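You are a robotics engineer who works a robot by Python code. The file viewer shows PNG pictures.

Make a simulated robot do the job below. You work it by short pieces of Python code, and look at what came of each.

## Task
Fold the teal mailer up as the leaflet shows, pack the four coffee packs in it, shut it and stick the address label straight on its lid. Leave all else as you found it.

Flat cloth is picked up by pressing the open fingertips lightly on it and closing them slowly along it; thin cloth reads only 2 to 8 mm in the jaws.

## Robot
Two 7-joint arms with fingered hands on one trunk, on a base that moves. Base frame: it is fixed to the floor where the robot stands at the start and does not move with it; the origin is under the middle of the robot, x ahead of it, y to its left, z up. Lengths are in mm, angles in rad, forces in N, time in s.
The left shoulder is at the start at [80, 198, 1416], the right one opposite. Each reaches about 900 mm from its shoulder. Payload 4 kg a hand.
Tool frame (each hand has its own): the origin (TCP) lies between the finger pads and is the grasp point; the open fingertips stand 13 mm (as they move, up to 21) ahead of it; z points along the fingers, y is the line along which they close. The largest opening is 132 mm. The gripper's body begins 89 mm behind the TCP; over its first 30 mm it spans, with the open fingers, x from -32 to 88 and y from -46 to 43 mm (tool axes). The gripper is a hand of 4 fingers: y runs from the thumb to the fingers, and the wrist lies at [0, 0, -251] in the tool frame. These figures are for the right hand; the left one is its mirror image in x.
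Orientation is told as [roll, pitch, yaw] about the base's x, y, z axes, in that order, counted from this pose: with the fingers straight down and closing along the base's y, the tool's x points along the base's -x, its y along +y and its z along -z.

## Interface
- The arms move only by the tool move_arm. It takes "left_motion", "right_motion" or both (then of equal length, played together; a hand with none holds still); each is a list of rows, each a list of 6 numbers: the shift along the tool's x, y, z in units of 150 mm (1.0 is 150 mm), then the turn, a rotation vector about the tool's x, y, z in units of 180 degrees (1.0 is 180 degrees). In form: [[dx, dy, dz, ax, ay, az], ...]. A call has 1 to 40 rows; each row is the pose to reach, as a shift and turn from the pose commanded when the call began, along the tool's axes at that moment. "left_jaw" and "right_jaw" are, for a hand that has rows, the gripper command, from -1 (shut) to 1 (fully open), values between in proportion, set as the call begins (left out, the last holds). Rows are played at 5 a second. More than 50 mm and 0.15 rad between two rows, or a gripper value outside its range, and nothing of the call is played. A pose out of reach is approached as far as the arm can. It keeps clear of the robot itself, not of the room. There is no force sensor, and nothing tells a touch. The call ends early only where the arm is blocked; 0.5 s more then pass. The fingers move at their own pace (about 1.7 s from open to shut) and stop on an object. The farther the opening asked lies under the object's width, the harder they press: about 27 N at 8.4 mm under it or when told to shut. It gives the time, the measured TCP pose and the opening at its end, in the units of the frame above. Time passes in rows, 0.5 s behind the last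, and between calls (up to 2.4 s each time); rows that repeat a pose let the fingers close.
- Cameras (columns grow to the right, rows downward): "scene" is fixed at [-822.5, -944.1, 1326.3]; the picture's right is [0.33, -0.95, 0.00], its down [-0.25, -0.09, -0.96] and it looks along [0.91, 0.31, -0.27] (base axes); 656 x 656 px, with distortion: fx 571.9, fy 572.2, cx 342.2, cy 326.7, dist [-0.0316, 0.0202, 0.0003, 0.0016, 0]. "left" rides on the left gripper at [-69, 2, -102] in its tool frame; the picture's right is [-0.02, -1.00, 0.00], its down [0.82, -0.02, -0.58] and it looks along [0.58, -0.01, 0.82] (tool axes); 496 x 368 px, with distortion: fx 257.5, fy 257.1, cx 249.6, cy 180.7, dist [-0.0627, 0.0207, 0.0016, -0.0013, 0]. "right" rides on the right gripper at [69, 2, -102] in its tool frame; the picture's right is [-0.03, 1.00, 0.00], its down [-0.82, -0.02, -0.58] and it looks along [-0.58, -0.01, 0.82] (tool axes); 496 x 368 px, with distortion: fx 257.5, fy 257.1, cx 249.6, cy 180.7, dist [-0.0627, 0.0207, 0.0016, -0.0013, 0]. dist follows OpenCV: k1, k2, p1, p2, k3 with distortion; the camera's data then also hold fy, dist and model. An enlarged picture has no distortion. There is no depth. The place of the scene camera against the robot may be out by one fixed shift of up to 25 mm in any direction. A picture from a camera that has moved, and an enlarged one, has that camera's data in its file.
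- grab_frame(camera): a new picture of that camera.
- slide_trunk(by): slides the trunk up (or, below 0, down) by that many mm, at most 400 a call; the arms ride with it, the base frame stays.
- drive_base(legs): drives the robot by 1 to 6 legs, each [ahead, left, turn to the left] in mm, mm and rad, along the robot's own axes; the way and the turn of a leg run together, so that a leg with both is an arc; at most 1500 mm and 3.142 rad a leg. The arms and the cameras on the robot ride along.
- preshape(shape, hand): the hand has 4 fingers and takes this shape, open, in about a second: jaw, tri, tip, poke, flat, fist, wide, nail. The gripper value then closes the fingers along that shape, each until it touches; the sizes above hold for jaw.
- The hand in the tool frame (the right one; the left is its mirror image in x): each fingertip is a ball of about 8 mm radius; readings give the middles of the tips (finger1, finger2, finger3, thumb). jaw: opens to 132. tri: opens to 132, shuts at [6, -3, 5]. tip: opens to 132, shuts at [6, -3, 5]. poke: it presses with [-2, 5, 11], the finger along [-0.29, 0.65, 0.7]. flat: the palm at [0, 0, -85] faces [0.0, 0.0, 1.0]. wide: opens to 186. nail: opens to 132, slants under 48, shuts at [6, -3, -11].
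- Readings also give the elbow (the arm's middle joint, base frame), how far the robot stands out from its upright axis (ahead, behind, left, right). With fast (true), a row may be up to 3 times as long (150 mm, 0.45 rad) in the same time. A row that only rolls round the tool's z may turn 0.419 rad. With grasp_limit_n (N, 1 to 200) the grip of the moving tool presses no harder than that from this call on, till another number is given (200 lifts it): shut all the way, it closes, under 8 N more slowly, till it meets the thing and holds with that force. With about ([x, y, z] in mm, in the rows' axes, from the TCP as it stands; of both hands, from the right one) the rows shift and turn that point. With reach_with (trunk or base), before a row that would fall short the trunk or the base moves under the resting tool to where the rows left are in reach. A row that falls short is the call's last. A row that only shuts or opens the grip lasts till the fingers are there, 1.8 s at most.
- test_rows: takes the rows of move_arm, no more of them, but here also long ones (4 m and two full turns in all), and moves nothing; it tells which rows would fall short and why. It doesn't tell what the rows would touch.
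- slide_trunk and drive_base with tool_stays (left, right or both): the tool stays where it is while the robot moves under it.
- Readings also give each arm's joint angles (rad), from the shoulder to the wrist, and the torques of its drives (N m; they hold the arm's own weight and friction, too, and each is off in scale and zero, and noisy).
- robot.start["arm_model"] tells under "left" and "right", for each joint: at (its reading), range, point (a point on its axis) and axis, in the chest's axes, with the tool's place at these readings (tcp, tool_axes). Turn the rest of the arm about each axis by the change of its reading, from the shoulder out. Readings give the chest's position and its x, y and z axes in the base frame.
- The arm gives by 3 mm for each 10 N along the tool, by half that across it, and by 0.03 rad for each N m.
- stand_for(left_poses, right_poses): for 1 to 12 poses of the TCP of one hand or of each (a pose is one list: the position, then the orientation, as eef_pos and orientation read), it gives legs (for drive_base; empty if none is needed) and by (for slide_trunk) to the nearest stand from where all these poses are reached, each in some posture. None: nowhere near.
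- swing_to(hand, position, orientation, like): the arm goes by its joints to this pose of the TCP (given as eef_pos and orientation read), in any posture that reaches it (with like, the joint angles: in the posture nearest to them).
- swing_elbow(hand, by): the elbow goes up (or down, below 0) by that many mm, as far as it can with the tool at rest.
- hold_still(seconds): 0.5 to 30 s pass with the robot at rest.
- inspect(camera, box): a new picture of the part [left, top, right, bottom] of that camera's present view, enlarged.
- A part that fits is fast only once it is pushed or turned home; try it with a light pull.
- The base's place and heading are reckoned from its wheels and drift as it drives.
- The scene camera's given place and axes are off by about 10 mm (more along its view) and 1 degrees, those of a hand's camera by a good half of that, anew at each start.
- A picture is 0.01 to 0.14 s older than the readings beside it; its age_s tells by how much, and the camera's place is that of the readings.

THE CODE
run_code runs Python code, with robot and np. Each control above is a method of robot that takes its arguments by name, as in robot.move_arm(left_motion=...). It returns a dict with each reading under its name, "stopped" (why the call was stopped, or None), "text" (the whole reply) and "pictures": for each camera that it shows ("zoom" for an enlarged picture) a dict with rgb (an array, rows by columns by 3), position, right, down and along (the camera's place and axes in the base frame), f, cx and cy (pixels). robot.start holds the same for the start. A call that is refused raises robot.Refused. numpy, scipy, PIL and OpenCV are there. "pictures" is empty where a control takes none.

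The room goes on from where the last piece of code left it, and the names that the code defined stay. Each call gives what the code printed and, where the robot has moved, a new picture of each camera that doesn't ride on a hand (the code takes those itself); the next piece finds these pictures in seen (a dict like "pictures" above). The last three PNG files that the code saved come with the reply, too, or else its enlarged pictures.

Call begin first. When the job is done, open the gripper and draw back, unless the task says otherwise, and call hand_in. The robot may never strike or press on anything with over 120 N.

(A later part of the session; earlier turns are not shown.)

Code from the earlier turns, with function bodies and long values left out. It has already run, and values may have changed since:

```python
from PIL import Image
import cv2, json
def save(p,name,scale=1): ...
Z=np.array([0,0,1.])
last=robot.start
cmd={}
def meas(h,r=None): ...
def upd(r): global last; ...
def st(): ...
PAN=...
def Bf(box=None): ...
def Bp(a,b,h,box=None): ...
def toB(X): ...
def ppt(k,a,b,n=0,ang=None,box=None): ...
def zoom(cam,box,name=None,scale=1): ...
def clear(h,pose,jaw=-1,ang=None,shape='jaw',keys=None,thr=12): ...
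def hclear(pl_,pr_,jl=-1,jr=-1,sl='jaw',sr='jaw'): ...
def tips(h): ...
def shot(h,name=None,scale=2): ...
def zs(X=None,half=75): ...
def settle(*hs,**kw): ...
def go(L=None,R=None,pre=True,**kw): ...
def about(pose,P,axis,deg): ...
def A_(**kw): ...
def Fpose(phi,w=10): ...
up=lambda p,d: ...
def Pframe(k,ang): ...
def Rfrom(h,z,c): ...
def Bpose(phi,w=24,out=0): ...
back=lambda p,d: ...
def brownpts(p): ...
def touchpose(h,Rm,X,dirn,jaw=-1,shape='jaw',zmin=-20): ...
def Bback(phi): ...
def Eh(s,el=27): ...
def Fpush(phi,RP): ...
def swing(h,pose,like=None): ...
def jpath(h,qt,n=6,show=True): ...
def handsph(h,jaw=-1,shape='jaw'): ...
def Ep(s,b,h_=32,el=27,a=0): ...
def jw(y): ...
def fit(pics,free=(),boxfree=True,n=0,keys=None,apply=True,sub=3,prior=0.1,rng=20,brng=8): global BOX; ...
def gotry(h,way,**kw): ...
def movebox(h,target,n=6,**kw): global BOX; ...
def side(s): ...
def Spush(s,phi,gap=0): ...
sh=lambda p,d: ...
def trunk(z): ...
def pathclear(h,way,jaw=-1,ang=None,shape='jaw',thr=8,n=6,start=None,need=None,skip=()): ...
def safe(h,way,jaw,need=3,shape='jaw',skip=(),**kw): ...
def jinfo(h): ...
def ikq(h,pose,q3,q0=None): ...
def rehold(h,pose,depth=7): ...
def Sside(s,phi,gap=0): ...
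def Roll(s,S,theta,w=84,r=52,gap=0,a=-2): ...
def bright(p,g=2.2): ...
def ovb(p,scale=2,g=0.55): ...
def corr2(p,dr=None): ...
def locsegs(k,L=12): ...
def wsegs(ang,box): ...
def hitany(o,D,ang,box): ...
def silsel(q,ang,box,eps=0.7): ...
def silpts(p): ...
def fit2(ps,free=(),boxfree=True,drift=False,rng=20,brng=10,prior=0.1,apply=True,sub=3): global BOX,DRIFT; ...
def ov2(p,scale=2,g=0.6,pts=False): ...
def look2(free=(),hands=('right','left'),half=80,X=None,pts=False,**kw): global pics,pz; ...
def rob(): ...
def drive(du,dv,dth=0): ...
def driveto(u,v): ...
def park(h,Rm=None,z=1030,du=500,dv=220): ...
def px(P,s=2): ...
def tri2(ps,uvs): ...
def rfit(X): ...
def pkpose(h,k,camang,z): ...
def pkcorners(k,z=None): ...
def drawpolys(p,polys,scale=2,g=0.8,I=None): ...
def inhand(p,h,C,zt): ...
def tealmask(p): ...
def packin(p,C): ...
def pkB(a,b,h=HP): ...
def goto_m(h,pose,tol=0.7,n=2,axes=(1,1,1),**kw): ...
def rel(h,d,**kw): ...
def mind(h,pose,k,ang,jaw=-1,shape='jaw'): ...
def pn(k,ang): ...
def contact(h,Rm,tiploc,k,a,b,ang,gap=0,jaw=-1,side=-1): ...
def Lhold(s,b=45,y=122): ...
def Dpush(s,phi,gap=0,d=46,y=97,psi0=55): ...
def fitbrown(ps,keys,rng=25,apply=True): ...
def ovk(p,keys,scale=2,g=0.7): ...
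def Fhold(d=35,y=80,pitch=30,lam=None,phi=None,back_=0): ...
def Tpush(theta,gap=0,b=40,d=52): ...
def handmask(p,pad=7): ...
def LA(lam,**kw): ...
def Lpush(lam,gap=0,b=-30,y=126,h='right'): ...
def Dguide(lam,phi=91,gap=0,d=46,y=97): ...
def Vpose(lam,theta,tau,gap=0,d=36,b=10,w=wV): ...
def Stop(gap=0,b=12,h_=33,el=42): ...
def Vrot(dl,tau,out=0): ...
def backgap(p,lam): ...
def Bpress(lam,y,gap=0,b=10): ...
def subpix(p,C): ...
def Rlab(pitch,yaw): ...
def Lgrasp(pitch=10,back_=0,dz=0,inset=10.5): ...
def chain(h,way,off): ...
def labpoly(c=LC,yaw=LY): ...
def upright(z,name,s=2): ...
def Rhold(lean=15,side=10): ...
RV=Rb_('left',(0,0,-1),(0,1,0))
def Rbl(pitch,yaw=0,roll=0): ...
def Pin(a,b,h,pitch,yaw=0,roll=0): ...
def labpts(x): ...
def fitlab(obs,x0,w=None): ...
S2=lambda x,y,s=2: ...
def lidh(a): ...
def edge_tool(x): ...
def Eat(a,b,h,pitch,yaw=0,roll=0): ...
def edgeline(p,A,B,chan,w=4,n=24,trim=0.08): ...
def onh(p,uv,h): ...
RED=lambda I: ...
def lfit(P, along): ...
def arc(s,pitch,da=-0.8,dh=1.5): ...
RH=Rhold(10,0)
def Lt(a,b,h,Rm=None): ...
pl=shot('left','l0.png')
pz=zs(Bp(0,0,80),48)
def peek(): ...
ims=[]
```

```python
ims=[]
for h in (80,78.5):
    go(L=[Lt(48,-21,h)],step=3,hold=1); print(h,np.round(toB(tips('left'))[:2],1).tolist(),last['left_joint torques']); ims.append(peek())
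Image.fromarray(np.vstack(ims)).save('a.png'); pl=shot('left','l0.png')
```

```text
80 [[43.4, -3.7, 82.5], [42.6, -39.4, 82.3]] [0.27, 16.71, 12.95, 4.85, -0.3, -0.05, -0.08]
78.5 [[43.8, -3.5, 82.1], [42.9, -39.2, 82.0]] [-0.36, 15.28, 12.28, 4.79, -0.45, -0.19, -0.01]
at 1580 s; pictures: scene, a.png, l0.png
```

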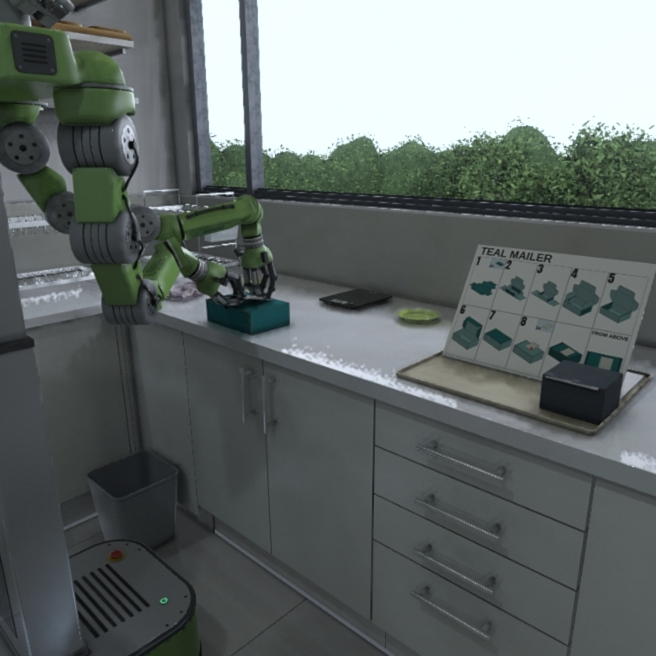

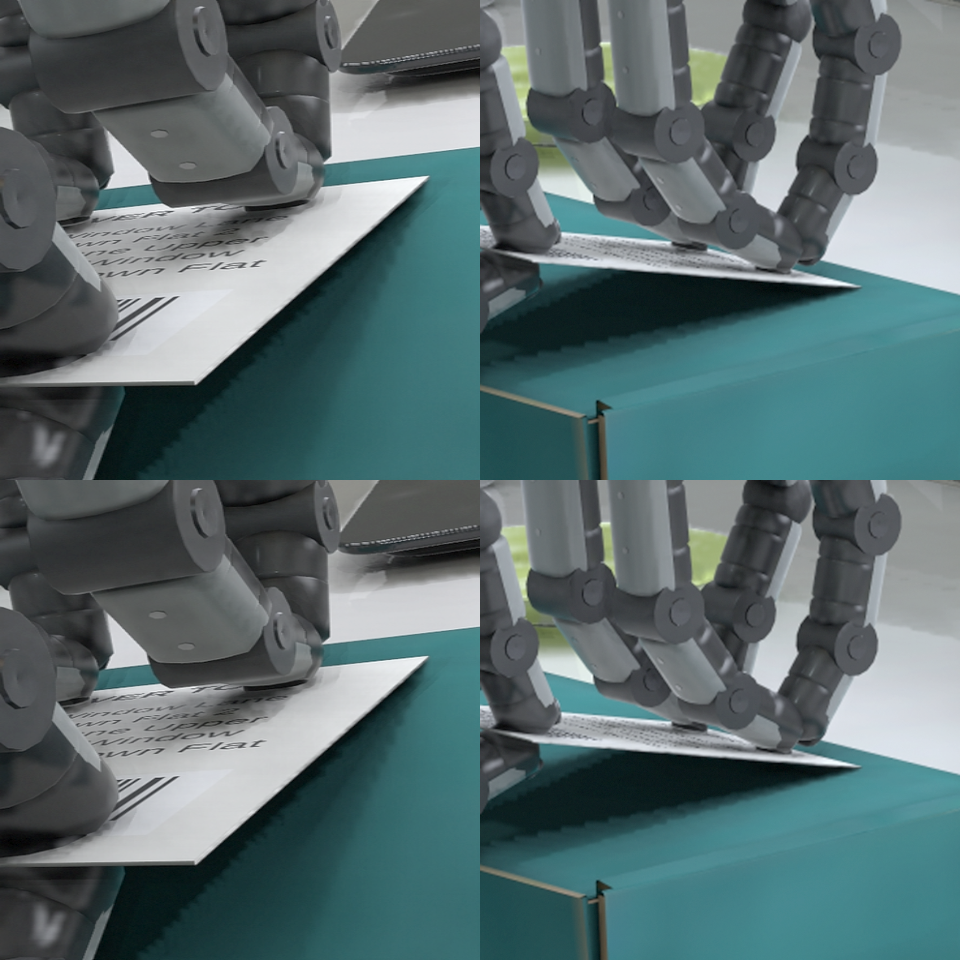

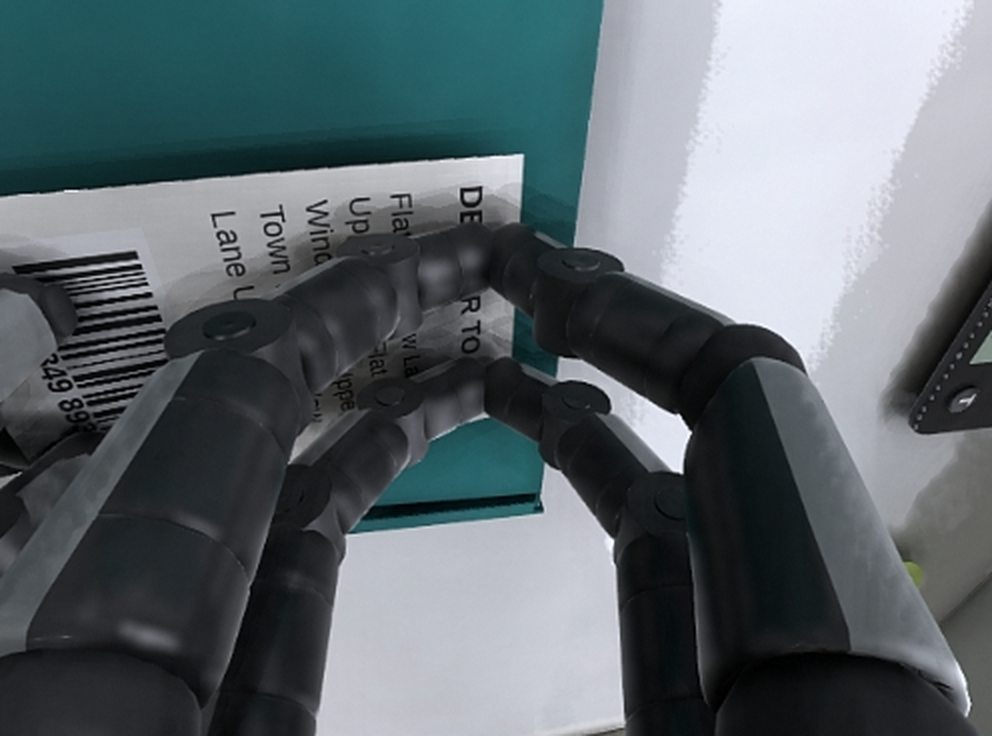

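```python
R1=sh(cmd['right'],Z*2)
go(L=[Lt(48,-21,78)],R=[R1],rj=-0.87,hold=4); st()
print(np.round(toB(tips('right')),1),clear('right',meas('right'),-0.87,thr=20)); print(np.round(toB(tips('left'))[:2],1).tolist(),last['left_joint torques'])
pl=shot('left','l0.png'); pr=shot('right','r0.png'); pz=zs(Bp(0,0,80),48); save(pz,'a.png',1.3)
```

```text
left uvz [673.9 126.6 937.3] err [ 0.  -0.5  3.2] aerr 0.005 grip 0.0 q [-0.27, 0.49, 0.65, 0.6, 0.57, -1.9, -2.26]
right uvz [579.  126.9 949.5] err [-0.4 -0.5 -2.4] aerr 0.004 grip 6.4 q [-0.74, -0.09, 0.42, 1.53, -0.28, -1.34, -1.97]
t 1581.2 base [40.7, 56.5, -0.384] chest [42.7, 58.1, 1357.3]
[[-51.1 -37.9  87.4]
 [-48.5  -1.3  87.1]
 [-37.2  -1.6 103.7]
 [-39.5 -38.2 103. ]] {'F': 4.5, 'lid': 8.1, 'tuck': 8.1}
[[44.7, -3.5, 81.0], [43.8, -39.2, 80.9]] [-0.18, 15.1, 11.45, 4.2, -0.29, 0.0, -0.03]
at 1581 s; pictures: scene, l0.png, r0.png, a.png
```

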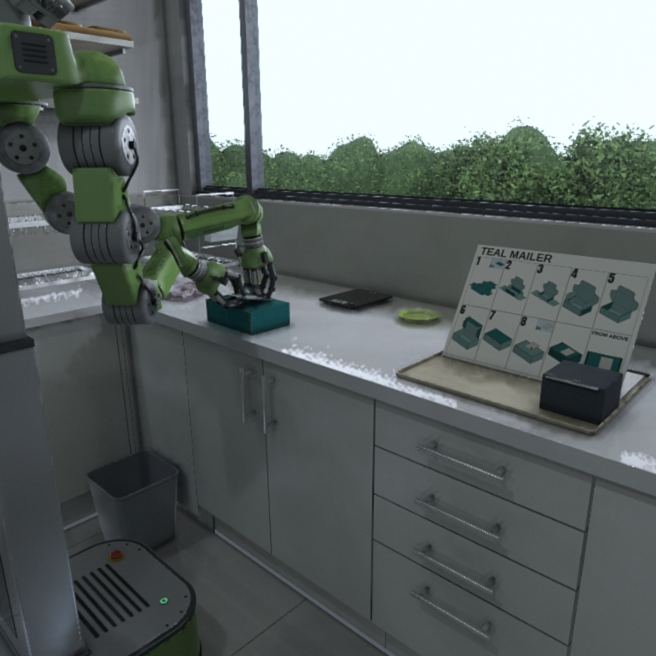

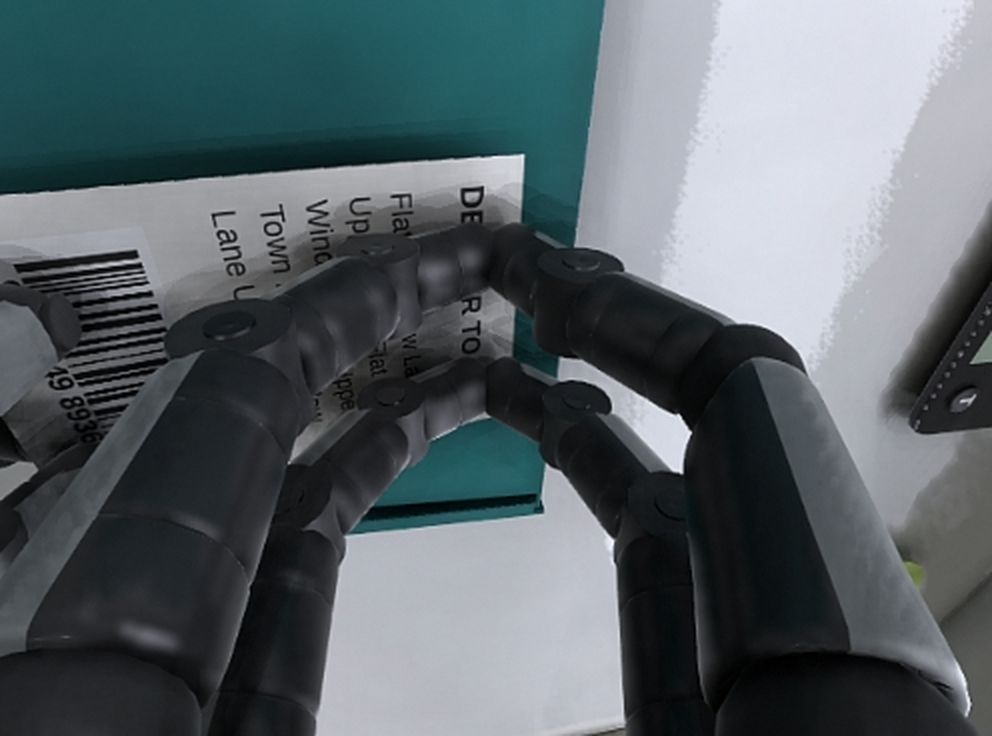

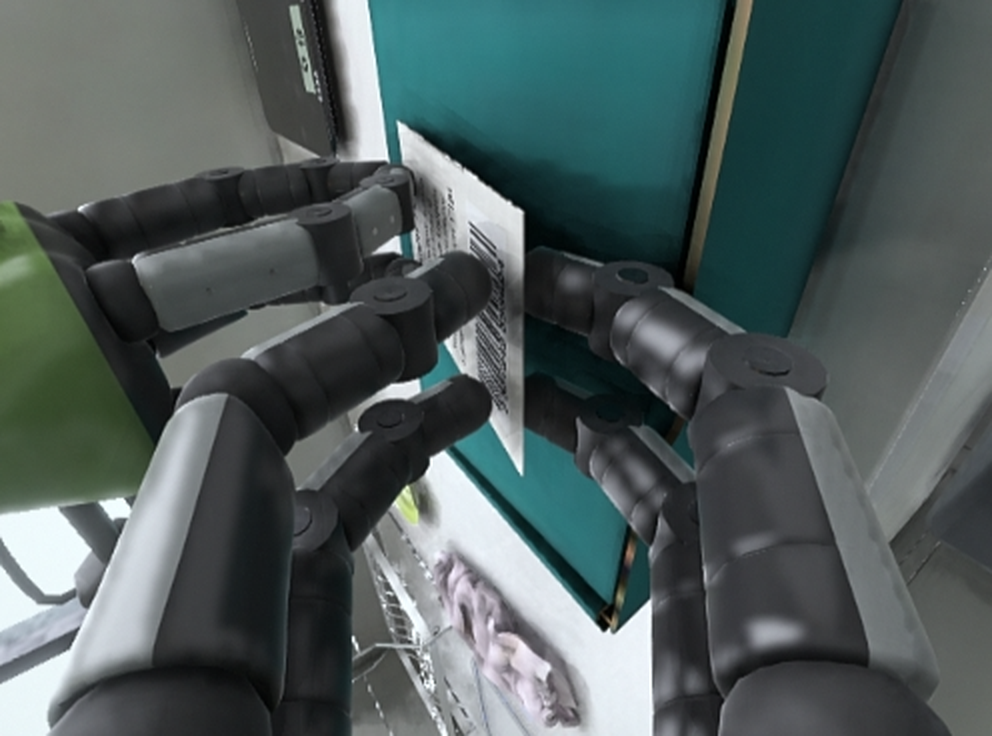

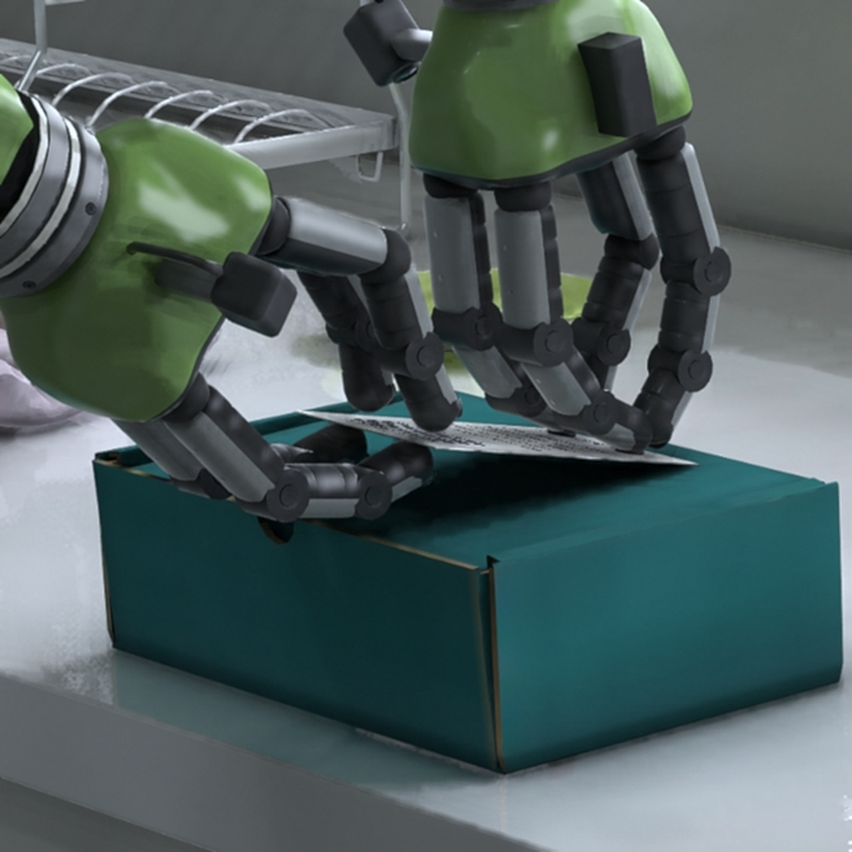

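```python
R1=cmd['right']; ea=Bf()[1][:,0]
go(L=[Lt(48,-21,78),Lt(48,-21,76),Lt(48,-21,74.5)],R=[sh(R1,-ea*6),sh(R1,-ea*15),sh(R1,-ea*28+Z*1)],step=2,hold=1); st()
print(np.round(toB(tips('right')),1)); print(np.round(toB(tips('left'))[:2],1).tolist(),last['left_joint torques'])
pl=shot('left','l0.png'); pr=shot('right','r0.png'); pz=zs(Bp(0,0,80),48); save(pz,'a.png',1.3)
```

```text
left uvz [674.  126.2 934.4] err [ 0.1 -0.9  3.8] aerr 0.005 grip 0.0 q [-0.27, 0.49, 0.64, 0.6, 0.56, -1.89, -2.26]
right uvz [551.7 124.6 950.5] err [ 0.3 -2.3 -2.4] aerr 0.004 grip 8.7 q [-0.78, -0.16, 0.44, 1.6, -0.29, -1.39, -1.92]
t 1584.5 base [40.8, 56.5, -0.384] chest [42.3, 58.1, 1357.4]
[[-78.  -39.4  86.9]
 [-77.8  -3.3  86.6]
 [-63.8  -3.8 106. ]
 [-64.7 -40.1 107.1]]
[[44.7, -3.6, 78.7], [43.8, -39.5, 77.9]] [-0.16, 14.98, 11.1, 3.96, -0.07, 0.04, -0.08]
at 1585 s; pictures: scene, l0.png, r0.png, a.png
```

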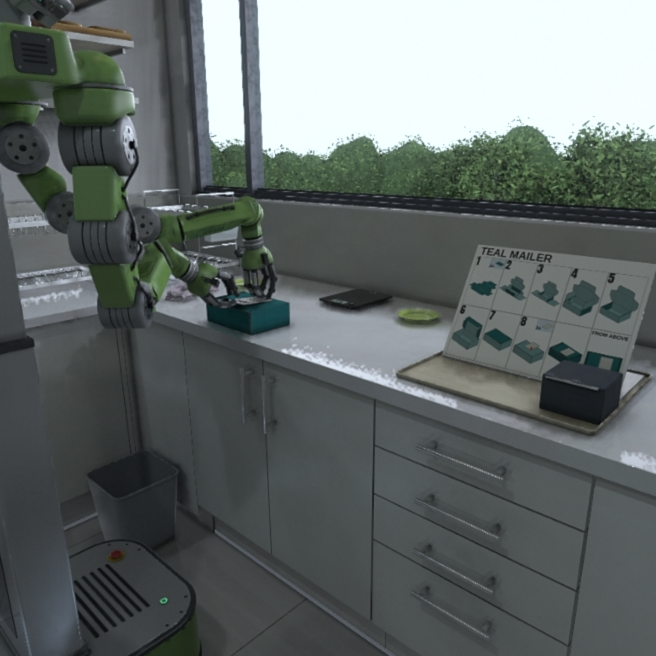

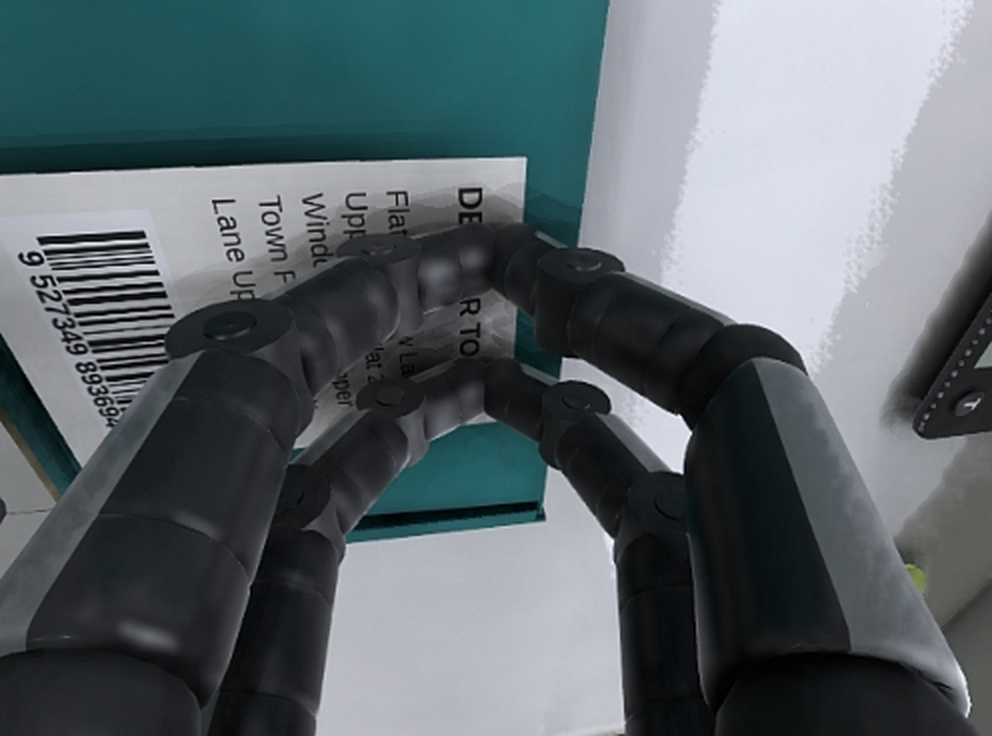

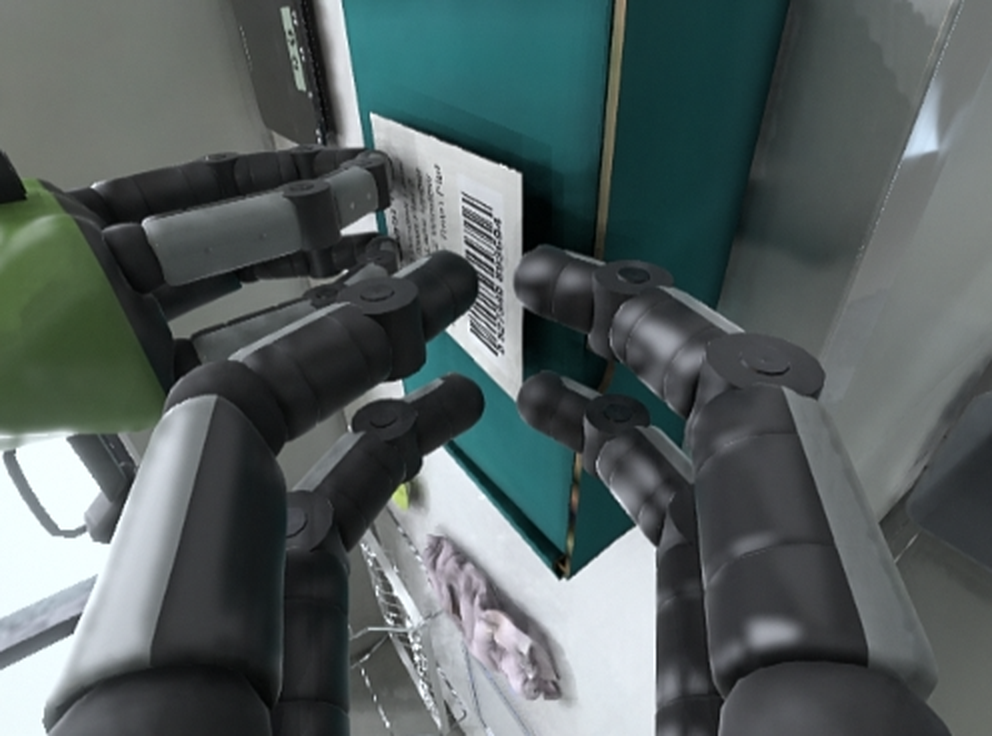

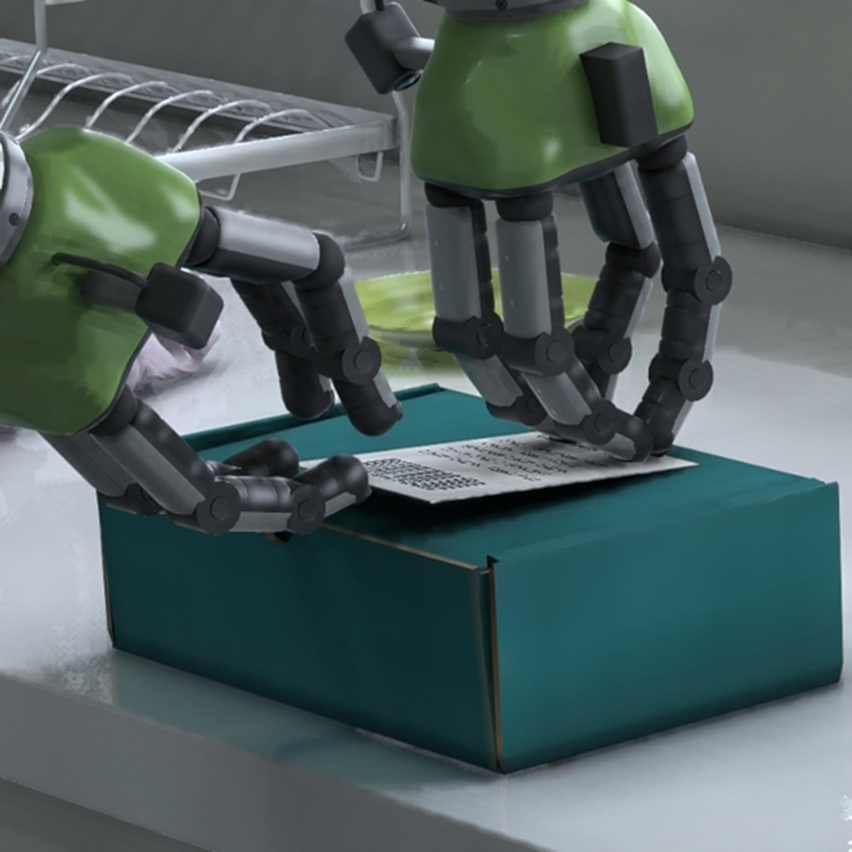

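```python
go(R=[sh(cmd['right'],-ea*15+Z*5)],step=5); upd(robot.hold_still(seconds=2))
pr=shot('right','r0.png'); pz=zs(Bp(0,-20,70),30); save(pz,'a.png',1.3)
print(np.round(toB(tips('left')),1).tolist(),last['left_joint torques'])
```

```text
Traceback (most recent call last):
  File "code217", line 1, in <module>
    go(R=[sh(cmd['right'],-ea*15+Z*5)],step=5); upd(robot.hold_still(seconds=2))
    ~~^^^^^^^^^^^^^^^^^^^^^^^^^^^^^^^^^^^^^^^^
  File "code29", line 9, in go
    if 'every row is in reach' not in t: raise RuntimeError('PRETEST '+' | '.join(l for l in t.split('\n') if 'fingertips' not in l))
                                         ^^^^^^^^^^^^^^^^^^^^^^^^^^^^^^^^^^^^^^^^^^^^^^^^^^^^^^^^^^^^^^^^^^^^^^^^^^^^^^^^^^^^^^^^^^^^
RuntimeError: PRETEST right hand would fall short: row 1 (row 1: the arm would meet the other arm; short by 10.0 mm and 0.0 rad; the last pose is in reach with the trunk moved by 50.0 mm; with reach_with the robot looks for a place from which the rows are in reach)
at 1585 s; pictures: scene
```

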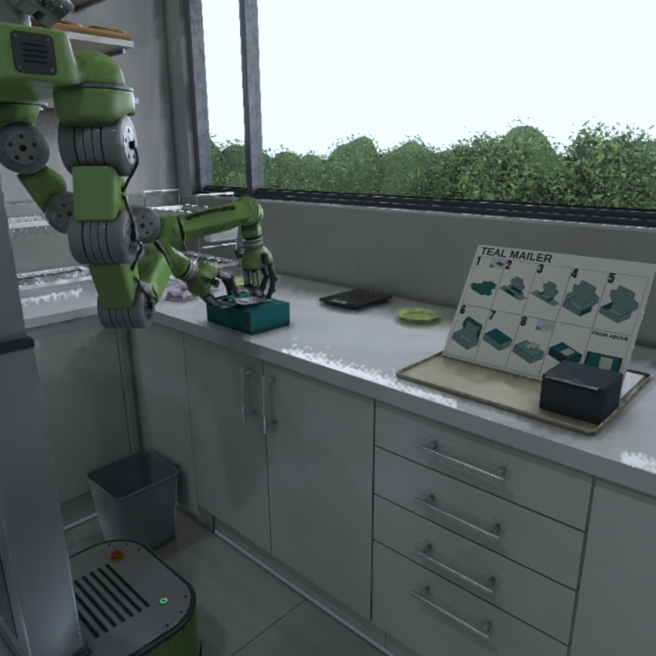

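```python
upd(robot.hold_still(seconds=2))
pr=shot('right','r0.png'); pz=zs(Bp(0,-20,70),30); save(pz,'a.png',1.3)
print(np.round(toB(tips('left')),1).tolist(),last['left_joint torques'])
```

```text
[[44.7, -3.6, 78.7], [43.8, -39.5, 77.9], [53.2, -40.3, 79.4], [54.5, -3.4, 79.8]] [-0.24, 14.66, 11.21, 4.02, -0.04, 0.01, -0.05]
at 1587 s; pictures: scene, r0.png, a.png
```

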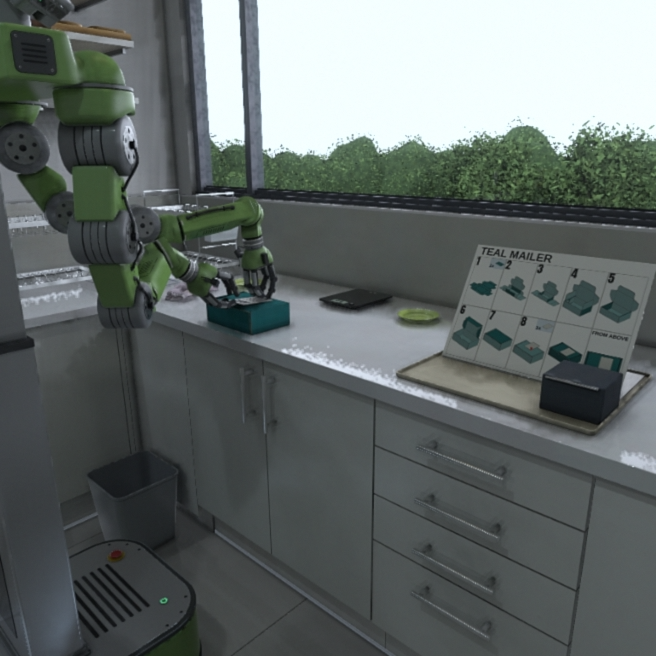

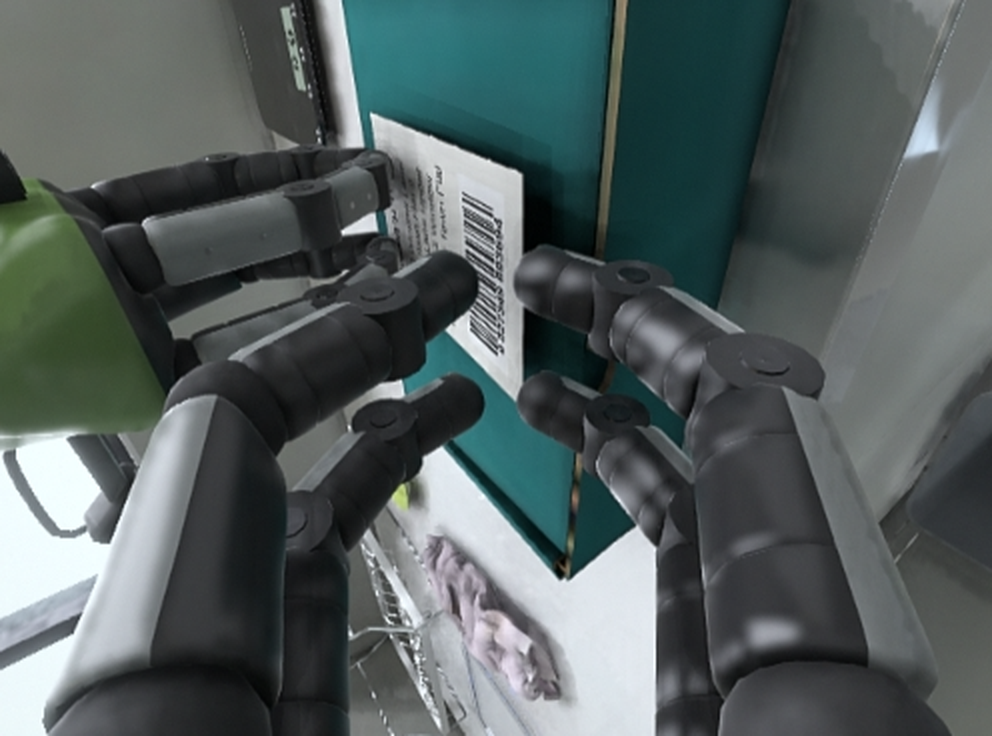

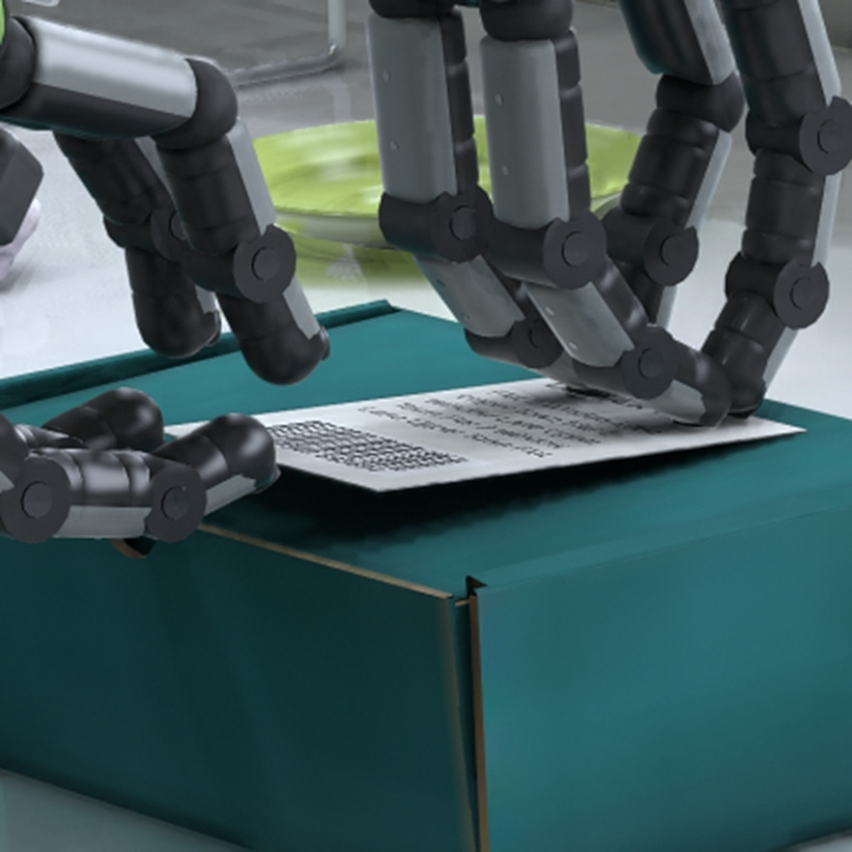

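```python
x0=np.array([0,-20,74,0,4,0.])
obsR=[(pr,'fr',S2(370,112),1),(pr,'nr',S2(523,174),1),(pr,'nl',S2(521,402),1)]
obsS=[(pz,'nr',S2(378,491,1.3),1),(pz,'fr',S2(808,430,1.3),1)]
fitlab(obsR,x0); xl=fitlab(obsR+obsS+[(pl,'fl',S2(526,157),1)],x0)
z=zoom('right',[170,40,320,190]); upright(z,'z0.png')
```

```text
label [  2.2 -19.   72.7  -0.9   3.6   0. ] res [0. 0. 0.]
{'nl': [-54.1, 19.9, 76.3], 'fl': [59.7, 18.1, 69.1], 'fr': [58.5, -57.9, 69.1], 'nr': [-55.2, -56.1, 76.3]}
label [ -0.8 -20.4  74.4  -0.4   4.1  -0.3] res [0.6 1.  1.1 0.5 0.4 0.8]
{'nl': [-57.4, 17.9, 78.3], 'fl': [56.3, 17.2, 70.2], 'fr': [55.8, -58.8, 70.5], 'nr': [-57.9, -58.1, 78.6]}
at 1587 s; pictures: z0.png
```

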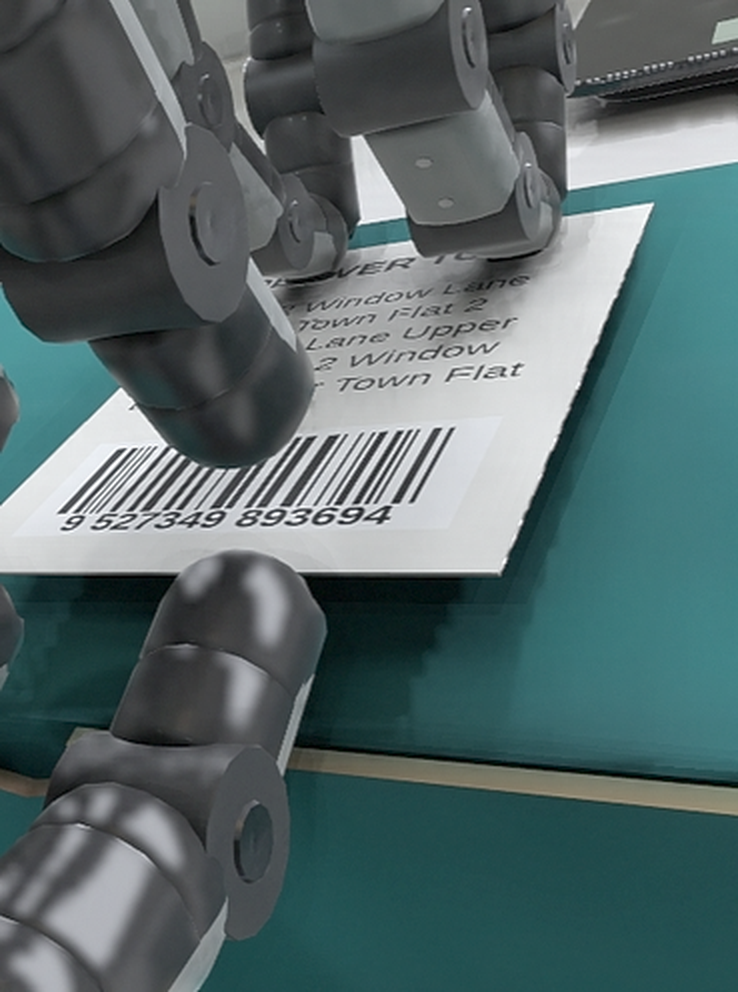

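```python
go(L=[Lt(48,-21,80),Lt(48,-21,92)],step=3,hold=1)
pr=shot('right','r0.png'); pz=zs(Bp(0,-20,70),30); save(pz,'a.png',1.3)
print(np.round(toB(tips('left')),1).tolist(),last['left_joint torques'])
```

```text
[[43.4, -5.4, 91.8], [42.0, -40.2, 92.6], [51.4, -41.0, 94.1], [52.7, -4.1, 94.4]] [-0.23, 18.12, 13.89, 5.57, -0.29, 0.04, -0.01]
at 1588 s; pictures: scene, r0.png, a.png
```

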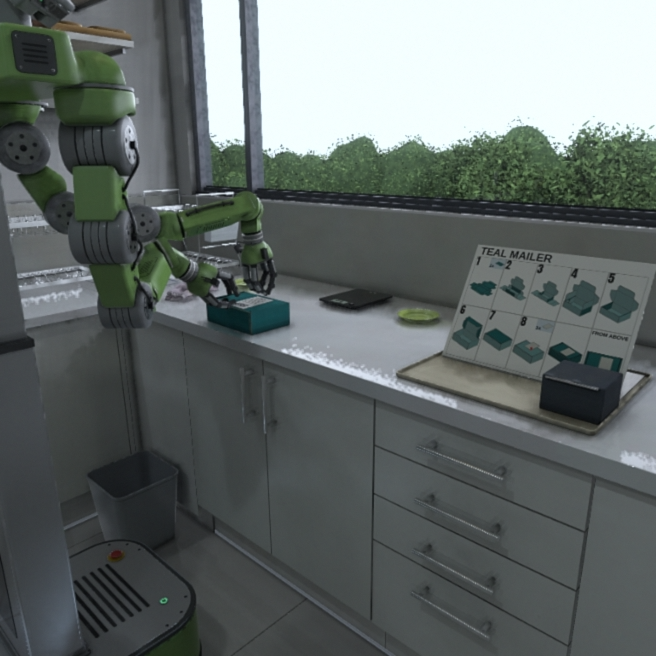

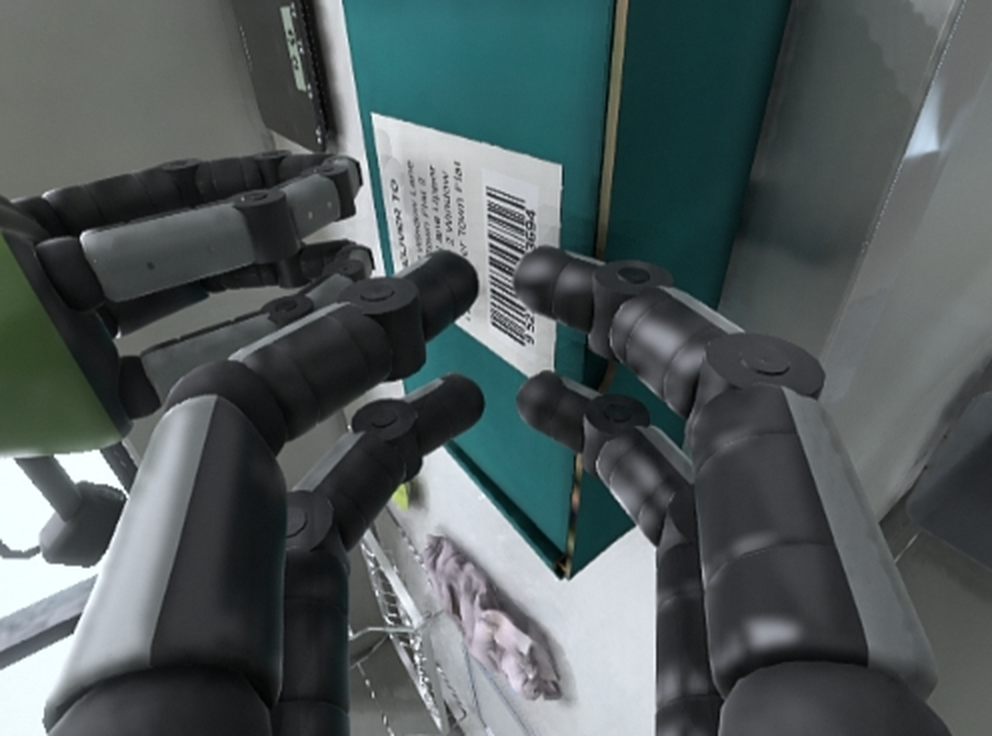

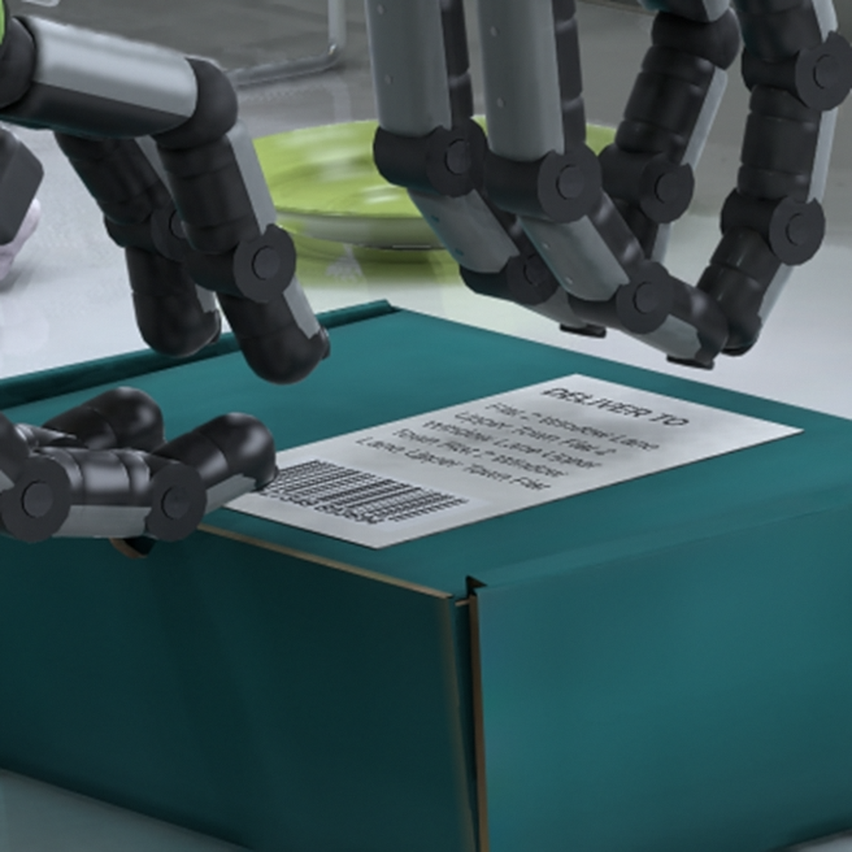

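```python
go(L=[Lt(40,-21,130),(Bp(5,60,160),RV)],step=20,astep=0.08)
go(L=cmd['left'],lj=1,grasp_limit_n=200)
go(R=[Pin(-75,-35,115,35),Pin(-70,-150,150,50)],step=20,astep=0.08); settle('left'); st()
pl=shot('left','l0.png'); pz=zs(Bp(0,0,55),42); save(pz,'a.png',1.3)
```

```text
left uvz [ 629.9  206.5 1011.2] err [-0.4 -0.9  0. ] aerr 0.008 grip 131.7 q [-0.12, 0.4, 0.99, 0.47, 0.89, -2.38, -2.13]
right uvz [ 556.5   -5.9 1002. ] err [ 0.7 -1.9 -3. ] aerr 0.002 grip 8.7 q [-0.37, -0.27, 0.63, 1.82, 0.35, -1.84, -2.26]
t 1594.6 base [40.7, 56.5, -0.384] chest [42.8, 58.0, 1358.2]
at 1595 s; pictures: scene, l0.png, a.png
```

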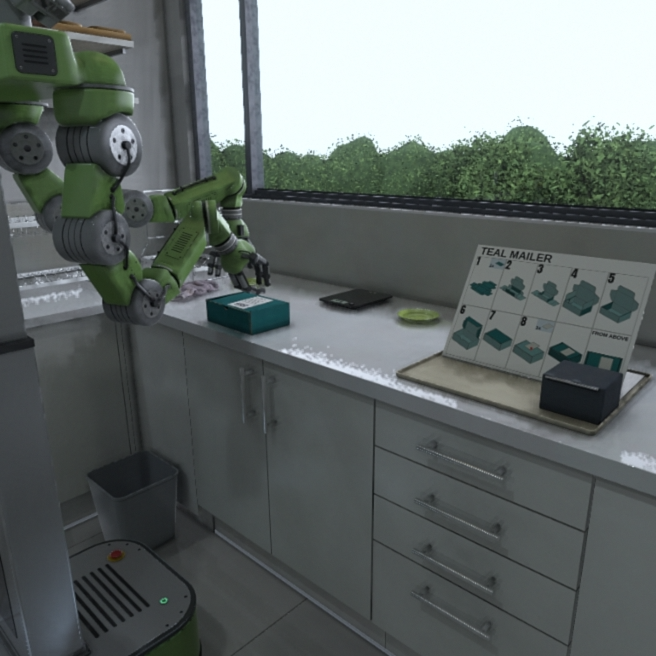

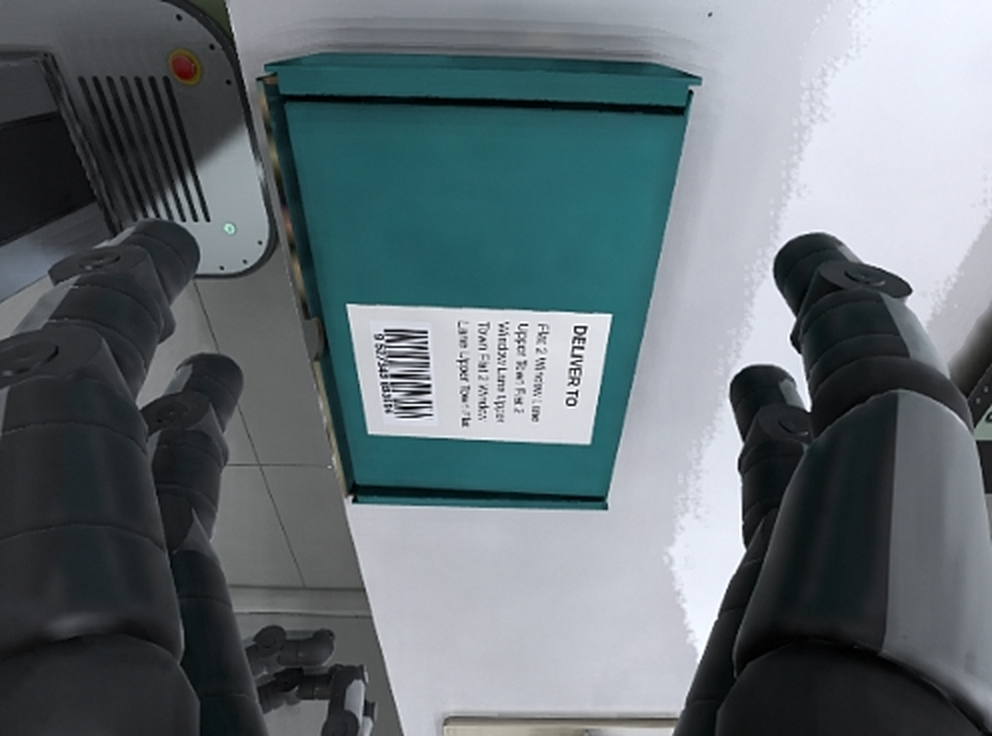

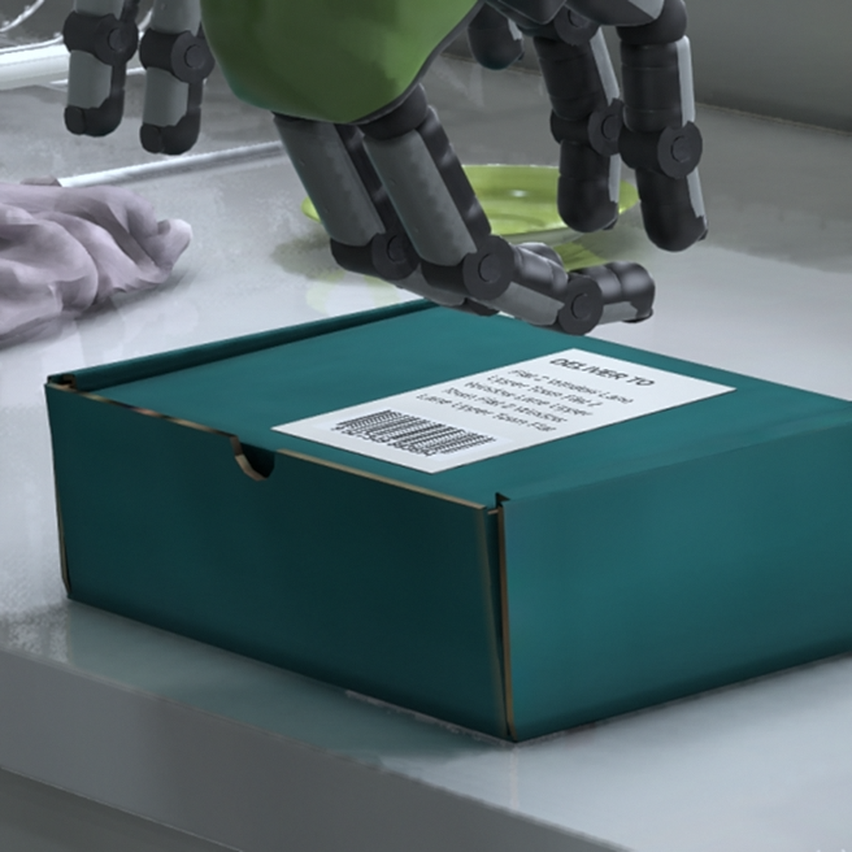

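```python
def onlid(p,uv):
    P=onh(p,uv,68)
    out=[]
    for u_,q in zip(np.atleast_2d(uv),P):
        for _ in range(2): q=onh(p,u_,lidh(q[0]))[0]
        out.append(q)
    return np.array(out)
def measlabel(pl,c):
    nl,fl,fr,nr=[S2(*k) for k in c]
    print('far',lfit(onlid(pl,edgeline(pl,fl,fr,RED,2)),1),'near',lfit(onlid(pl,edgeline(pl,nl,nr,RED,2)),1))
    print('left',lfit(onlid(pl,edgeline(pl,nl,fl,RED,2)),0),'right',lfit(onlid(pl,edgeline(pl,nr,fr,RED,2)),0))
measlabel(pl,[(346,304),(612,314),(591,445),(367,434)])
GRN=lambda I:I[...,1]
print('lid back',lfit(onh(pl,edgeline(pl,S2(685,125),S2(610,485),RED,3),70.3),1))
print('right outer',lfit(onh(pl,edgeline(pl,S2(380,503),S2(604,509),RED,2),70),0))
print('left base',lfit(onh(pl,edgeline(pl,S2(330,53),S2(645,62),RED,2),0),0))
print('lid left',lfit(onlid(pl,edgeline(pl,S2(292,102),S2(680,115),GRN,1)),0))
print('lid right',lfit(onlid(pl,edgeline(pl,S2(360,485),S2(600,494),GRN,1)),0))
```

```text
far (np.float64(55.9), np.float64(-0.24), np.float64(0.09)) near (np.float64(-58.6), np.float64(-0.37), np.float64(0.09))
left (np.float64(16.2), np.float64(-0.1), np.float64(0.15)) right (np.float64(-60.5), np.float64(-0.25), np.float64(0.18))
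lid back (np.float64(70.5), np.float64(-0.57), np.float64(0.09))
right outer (np.float64(-110.8), np.float64(-0.5), np.float64(0.2))
left base (np.float64(107.2), np.float64(-0.6), np.float64(0.08))
lid left (np.float64(95.7), np.float64(-0.5), np.float64(0.13))
lid right (np.float64(-99.3), np.float64(-0.2), np.float64(0.17))
at 1595 s; pictures: none, as the robot has not moved
```

```python
for k in ('tuck','dL','dR'): print(k,[np.round(toB(ppt(k,a,b)),0).tolist() for a,b in PAN[k][3]])
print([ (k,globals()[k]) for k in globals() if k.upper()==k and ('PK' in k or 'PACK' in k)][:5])
```

```text
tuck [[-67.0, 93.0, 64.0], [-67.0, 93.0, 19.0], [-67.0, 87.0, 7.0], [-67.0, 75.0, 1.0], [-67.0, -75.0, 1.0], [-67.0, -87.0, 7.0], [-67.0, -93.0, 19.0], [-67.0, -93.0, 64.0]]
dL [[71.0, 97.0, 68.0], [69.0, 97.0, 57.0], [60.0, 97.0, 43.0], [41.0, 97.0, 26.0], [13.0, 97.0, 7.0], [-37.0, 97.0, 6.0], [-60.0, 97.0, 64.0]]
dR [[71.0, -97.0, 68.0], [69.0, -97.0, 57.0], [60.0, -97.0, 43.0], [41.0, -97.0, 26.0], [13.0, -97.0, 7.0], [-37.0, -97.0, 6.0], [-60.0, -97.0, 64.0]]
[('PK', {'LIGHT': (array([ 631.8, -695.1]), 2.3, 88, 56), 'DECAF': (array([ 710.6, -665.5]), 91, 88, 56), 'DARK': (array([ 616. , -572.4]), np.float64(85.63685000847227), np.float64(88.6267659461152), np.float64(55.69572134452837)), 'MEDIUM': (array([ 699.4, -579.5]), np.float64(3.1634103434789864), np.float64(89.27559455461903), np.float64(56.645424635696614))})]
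at 1595 s; pictures: none, as the robot has not moved
```

```python
RH=Rhold(4,0)
go(L=cmd['left'],lj=-1,hold=3,grasp_limit_n=200)
go(L=[Lt(0,-21,110),Lt(0,-21,86)],step=18); settle('left')
t0=np.array(last['left_joint torques']); print(t0,np.round(toB(tips('left')),1).tolist())
for h in (78,75,72,70):
    go(L=[Lt(0,-21,h)],step=2,hold=1); print(h,np.round(toB(tips('left')).mean(0),1),np.round(np.array(last['left_joint torques'])-t0,1))
upd(robot.hold_still(seconds=1.5))
pl=shot('left','l0.png'); pz=zs(Bp(0,0,55),42); save(pz,'a.png',1.3)
```

```text
[ 0.  16.4 14.1  5.9 -0.2 -0.1 -0. ] [[-4.8, -3.4, 85.8], [-6.2, -39.0, 87.0], [2.3, -39.7, 86.7], [3.7, -3.6, 86.4]]
78 [ -1.4 -21.5  79.7] [-0.3  0.4 -0.1  0.  -0.1  0.1 -0. ]
75 [ -1.  -21.8  77.1] [ 0.  -1.5 -2.4 -1.7 -0.2  0.2 -0.1]
72 [ -1.1 -21.8  76.7] [ 0.8 -3.3 -4.4 -2.7 -0.2  0.5 -0.1]
70 [ -1.2 -21.8  76.6] [ 0.3 -4.  -4.8 -2.8 -0.2  0.5 -0.1]
at 1608 s; pictures: scene, l0.png, a.png
```

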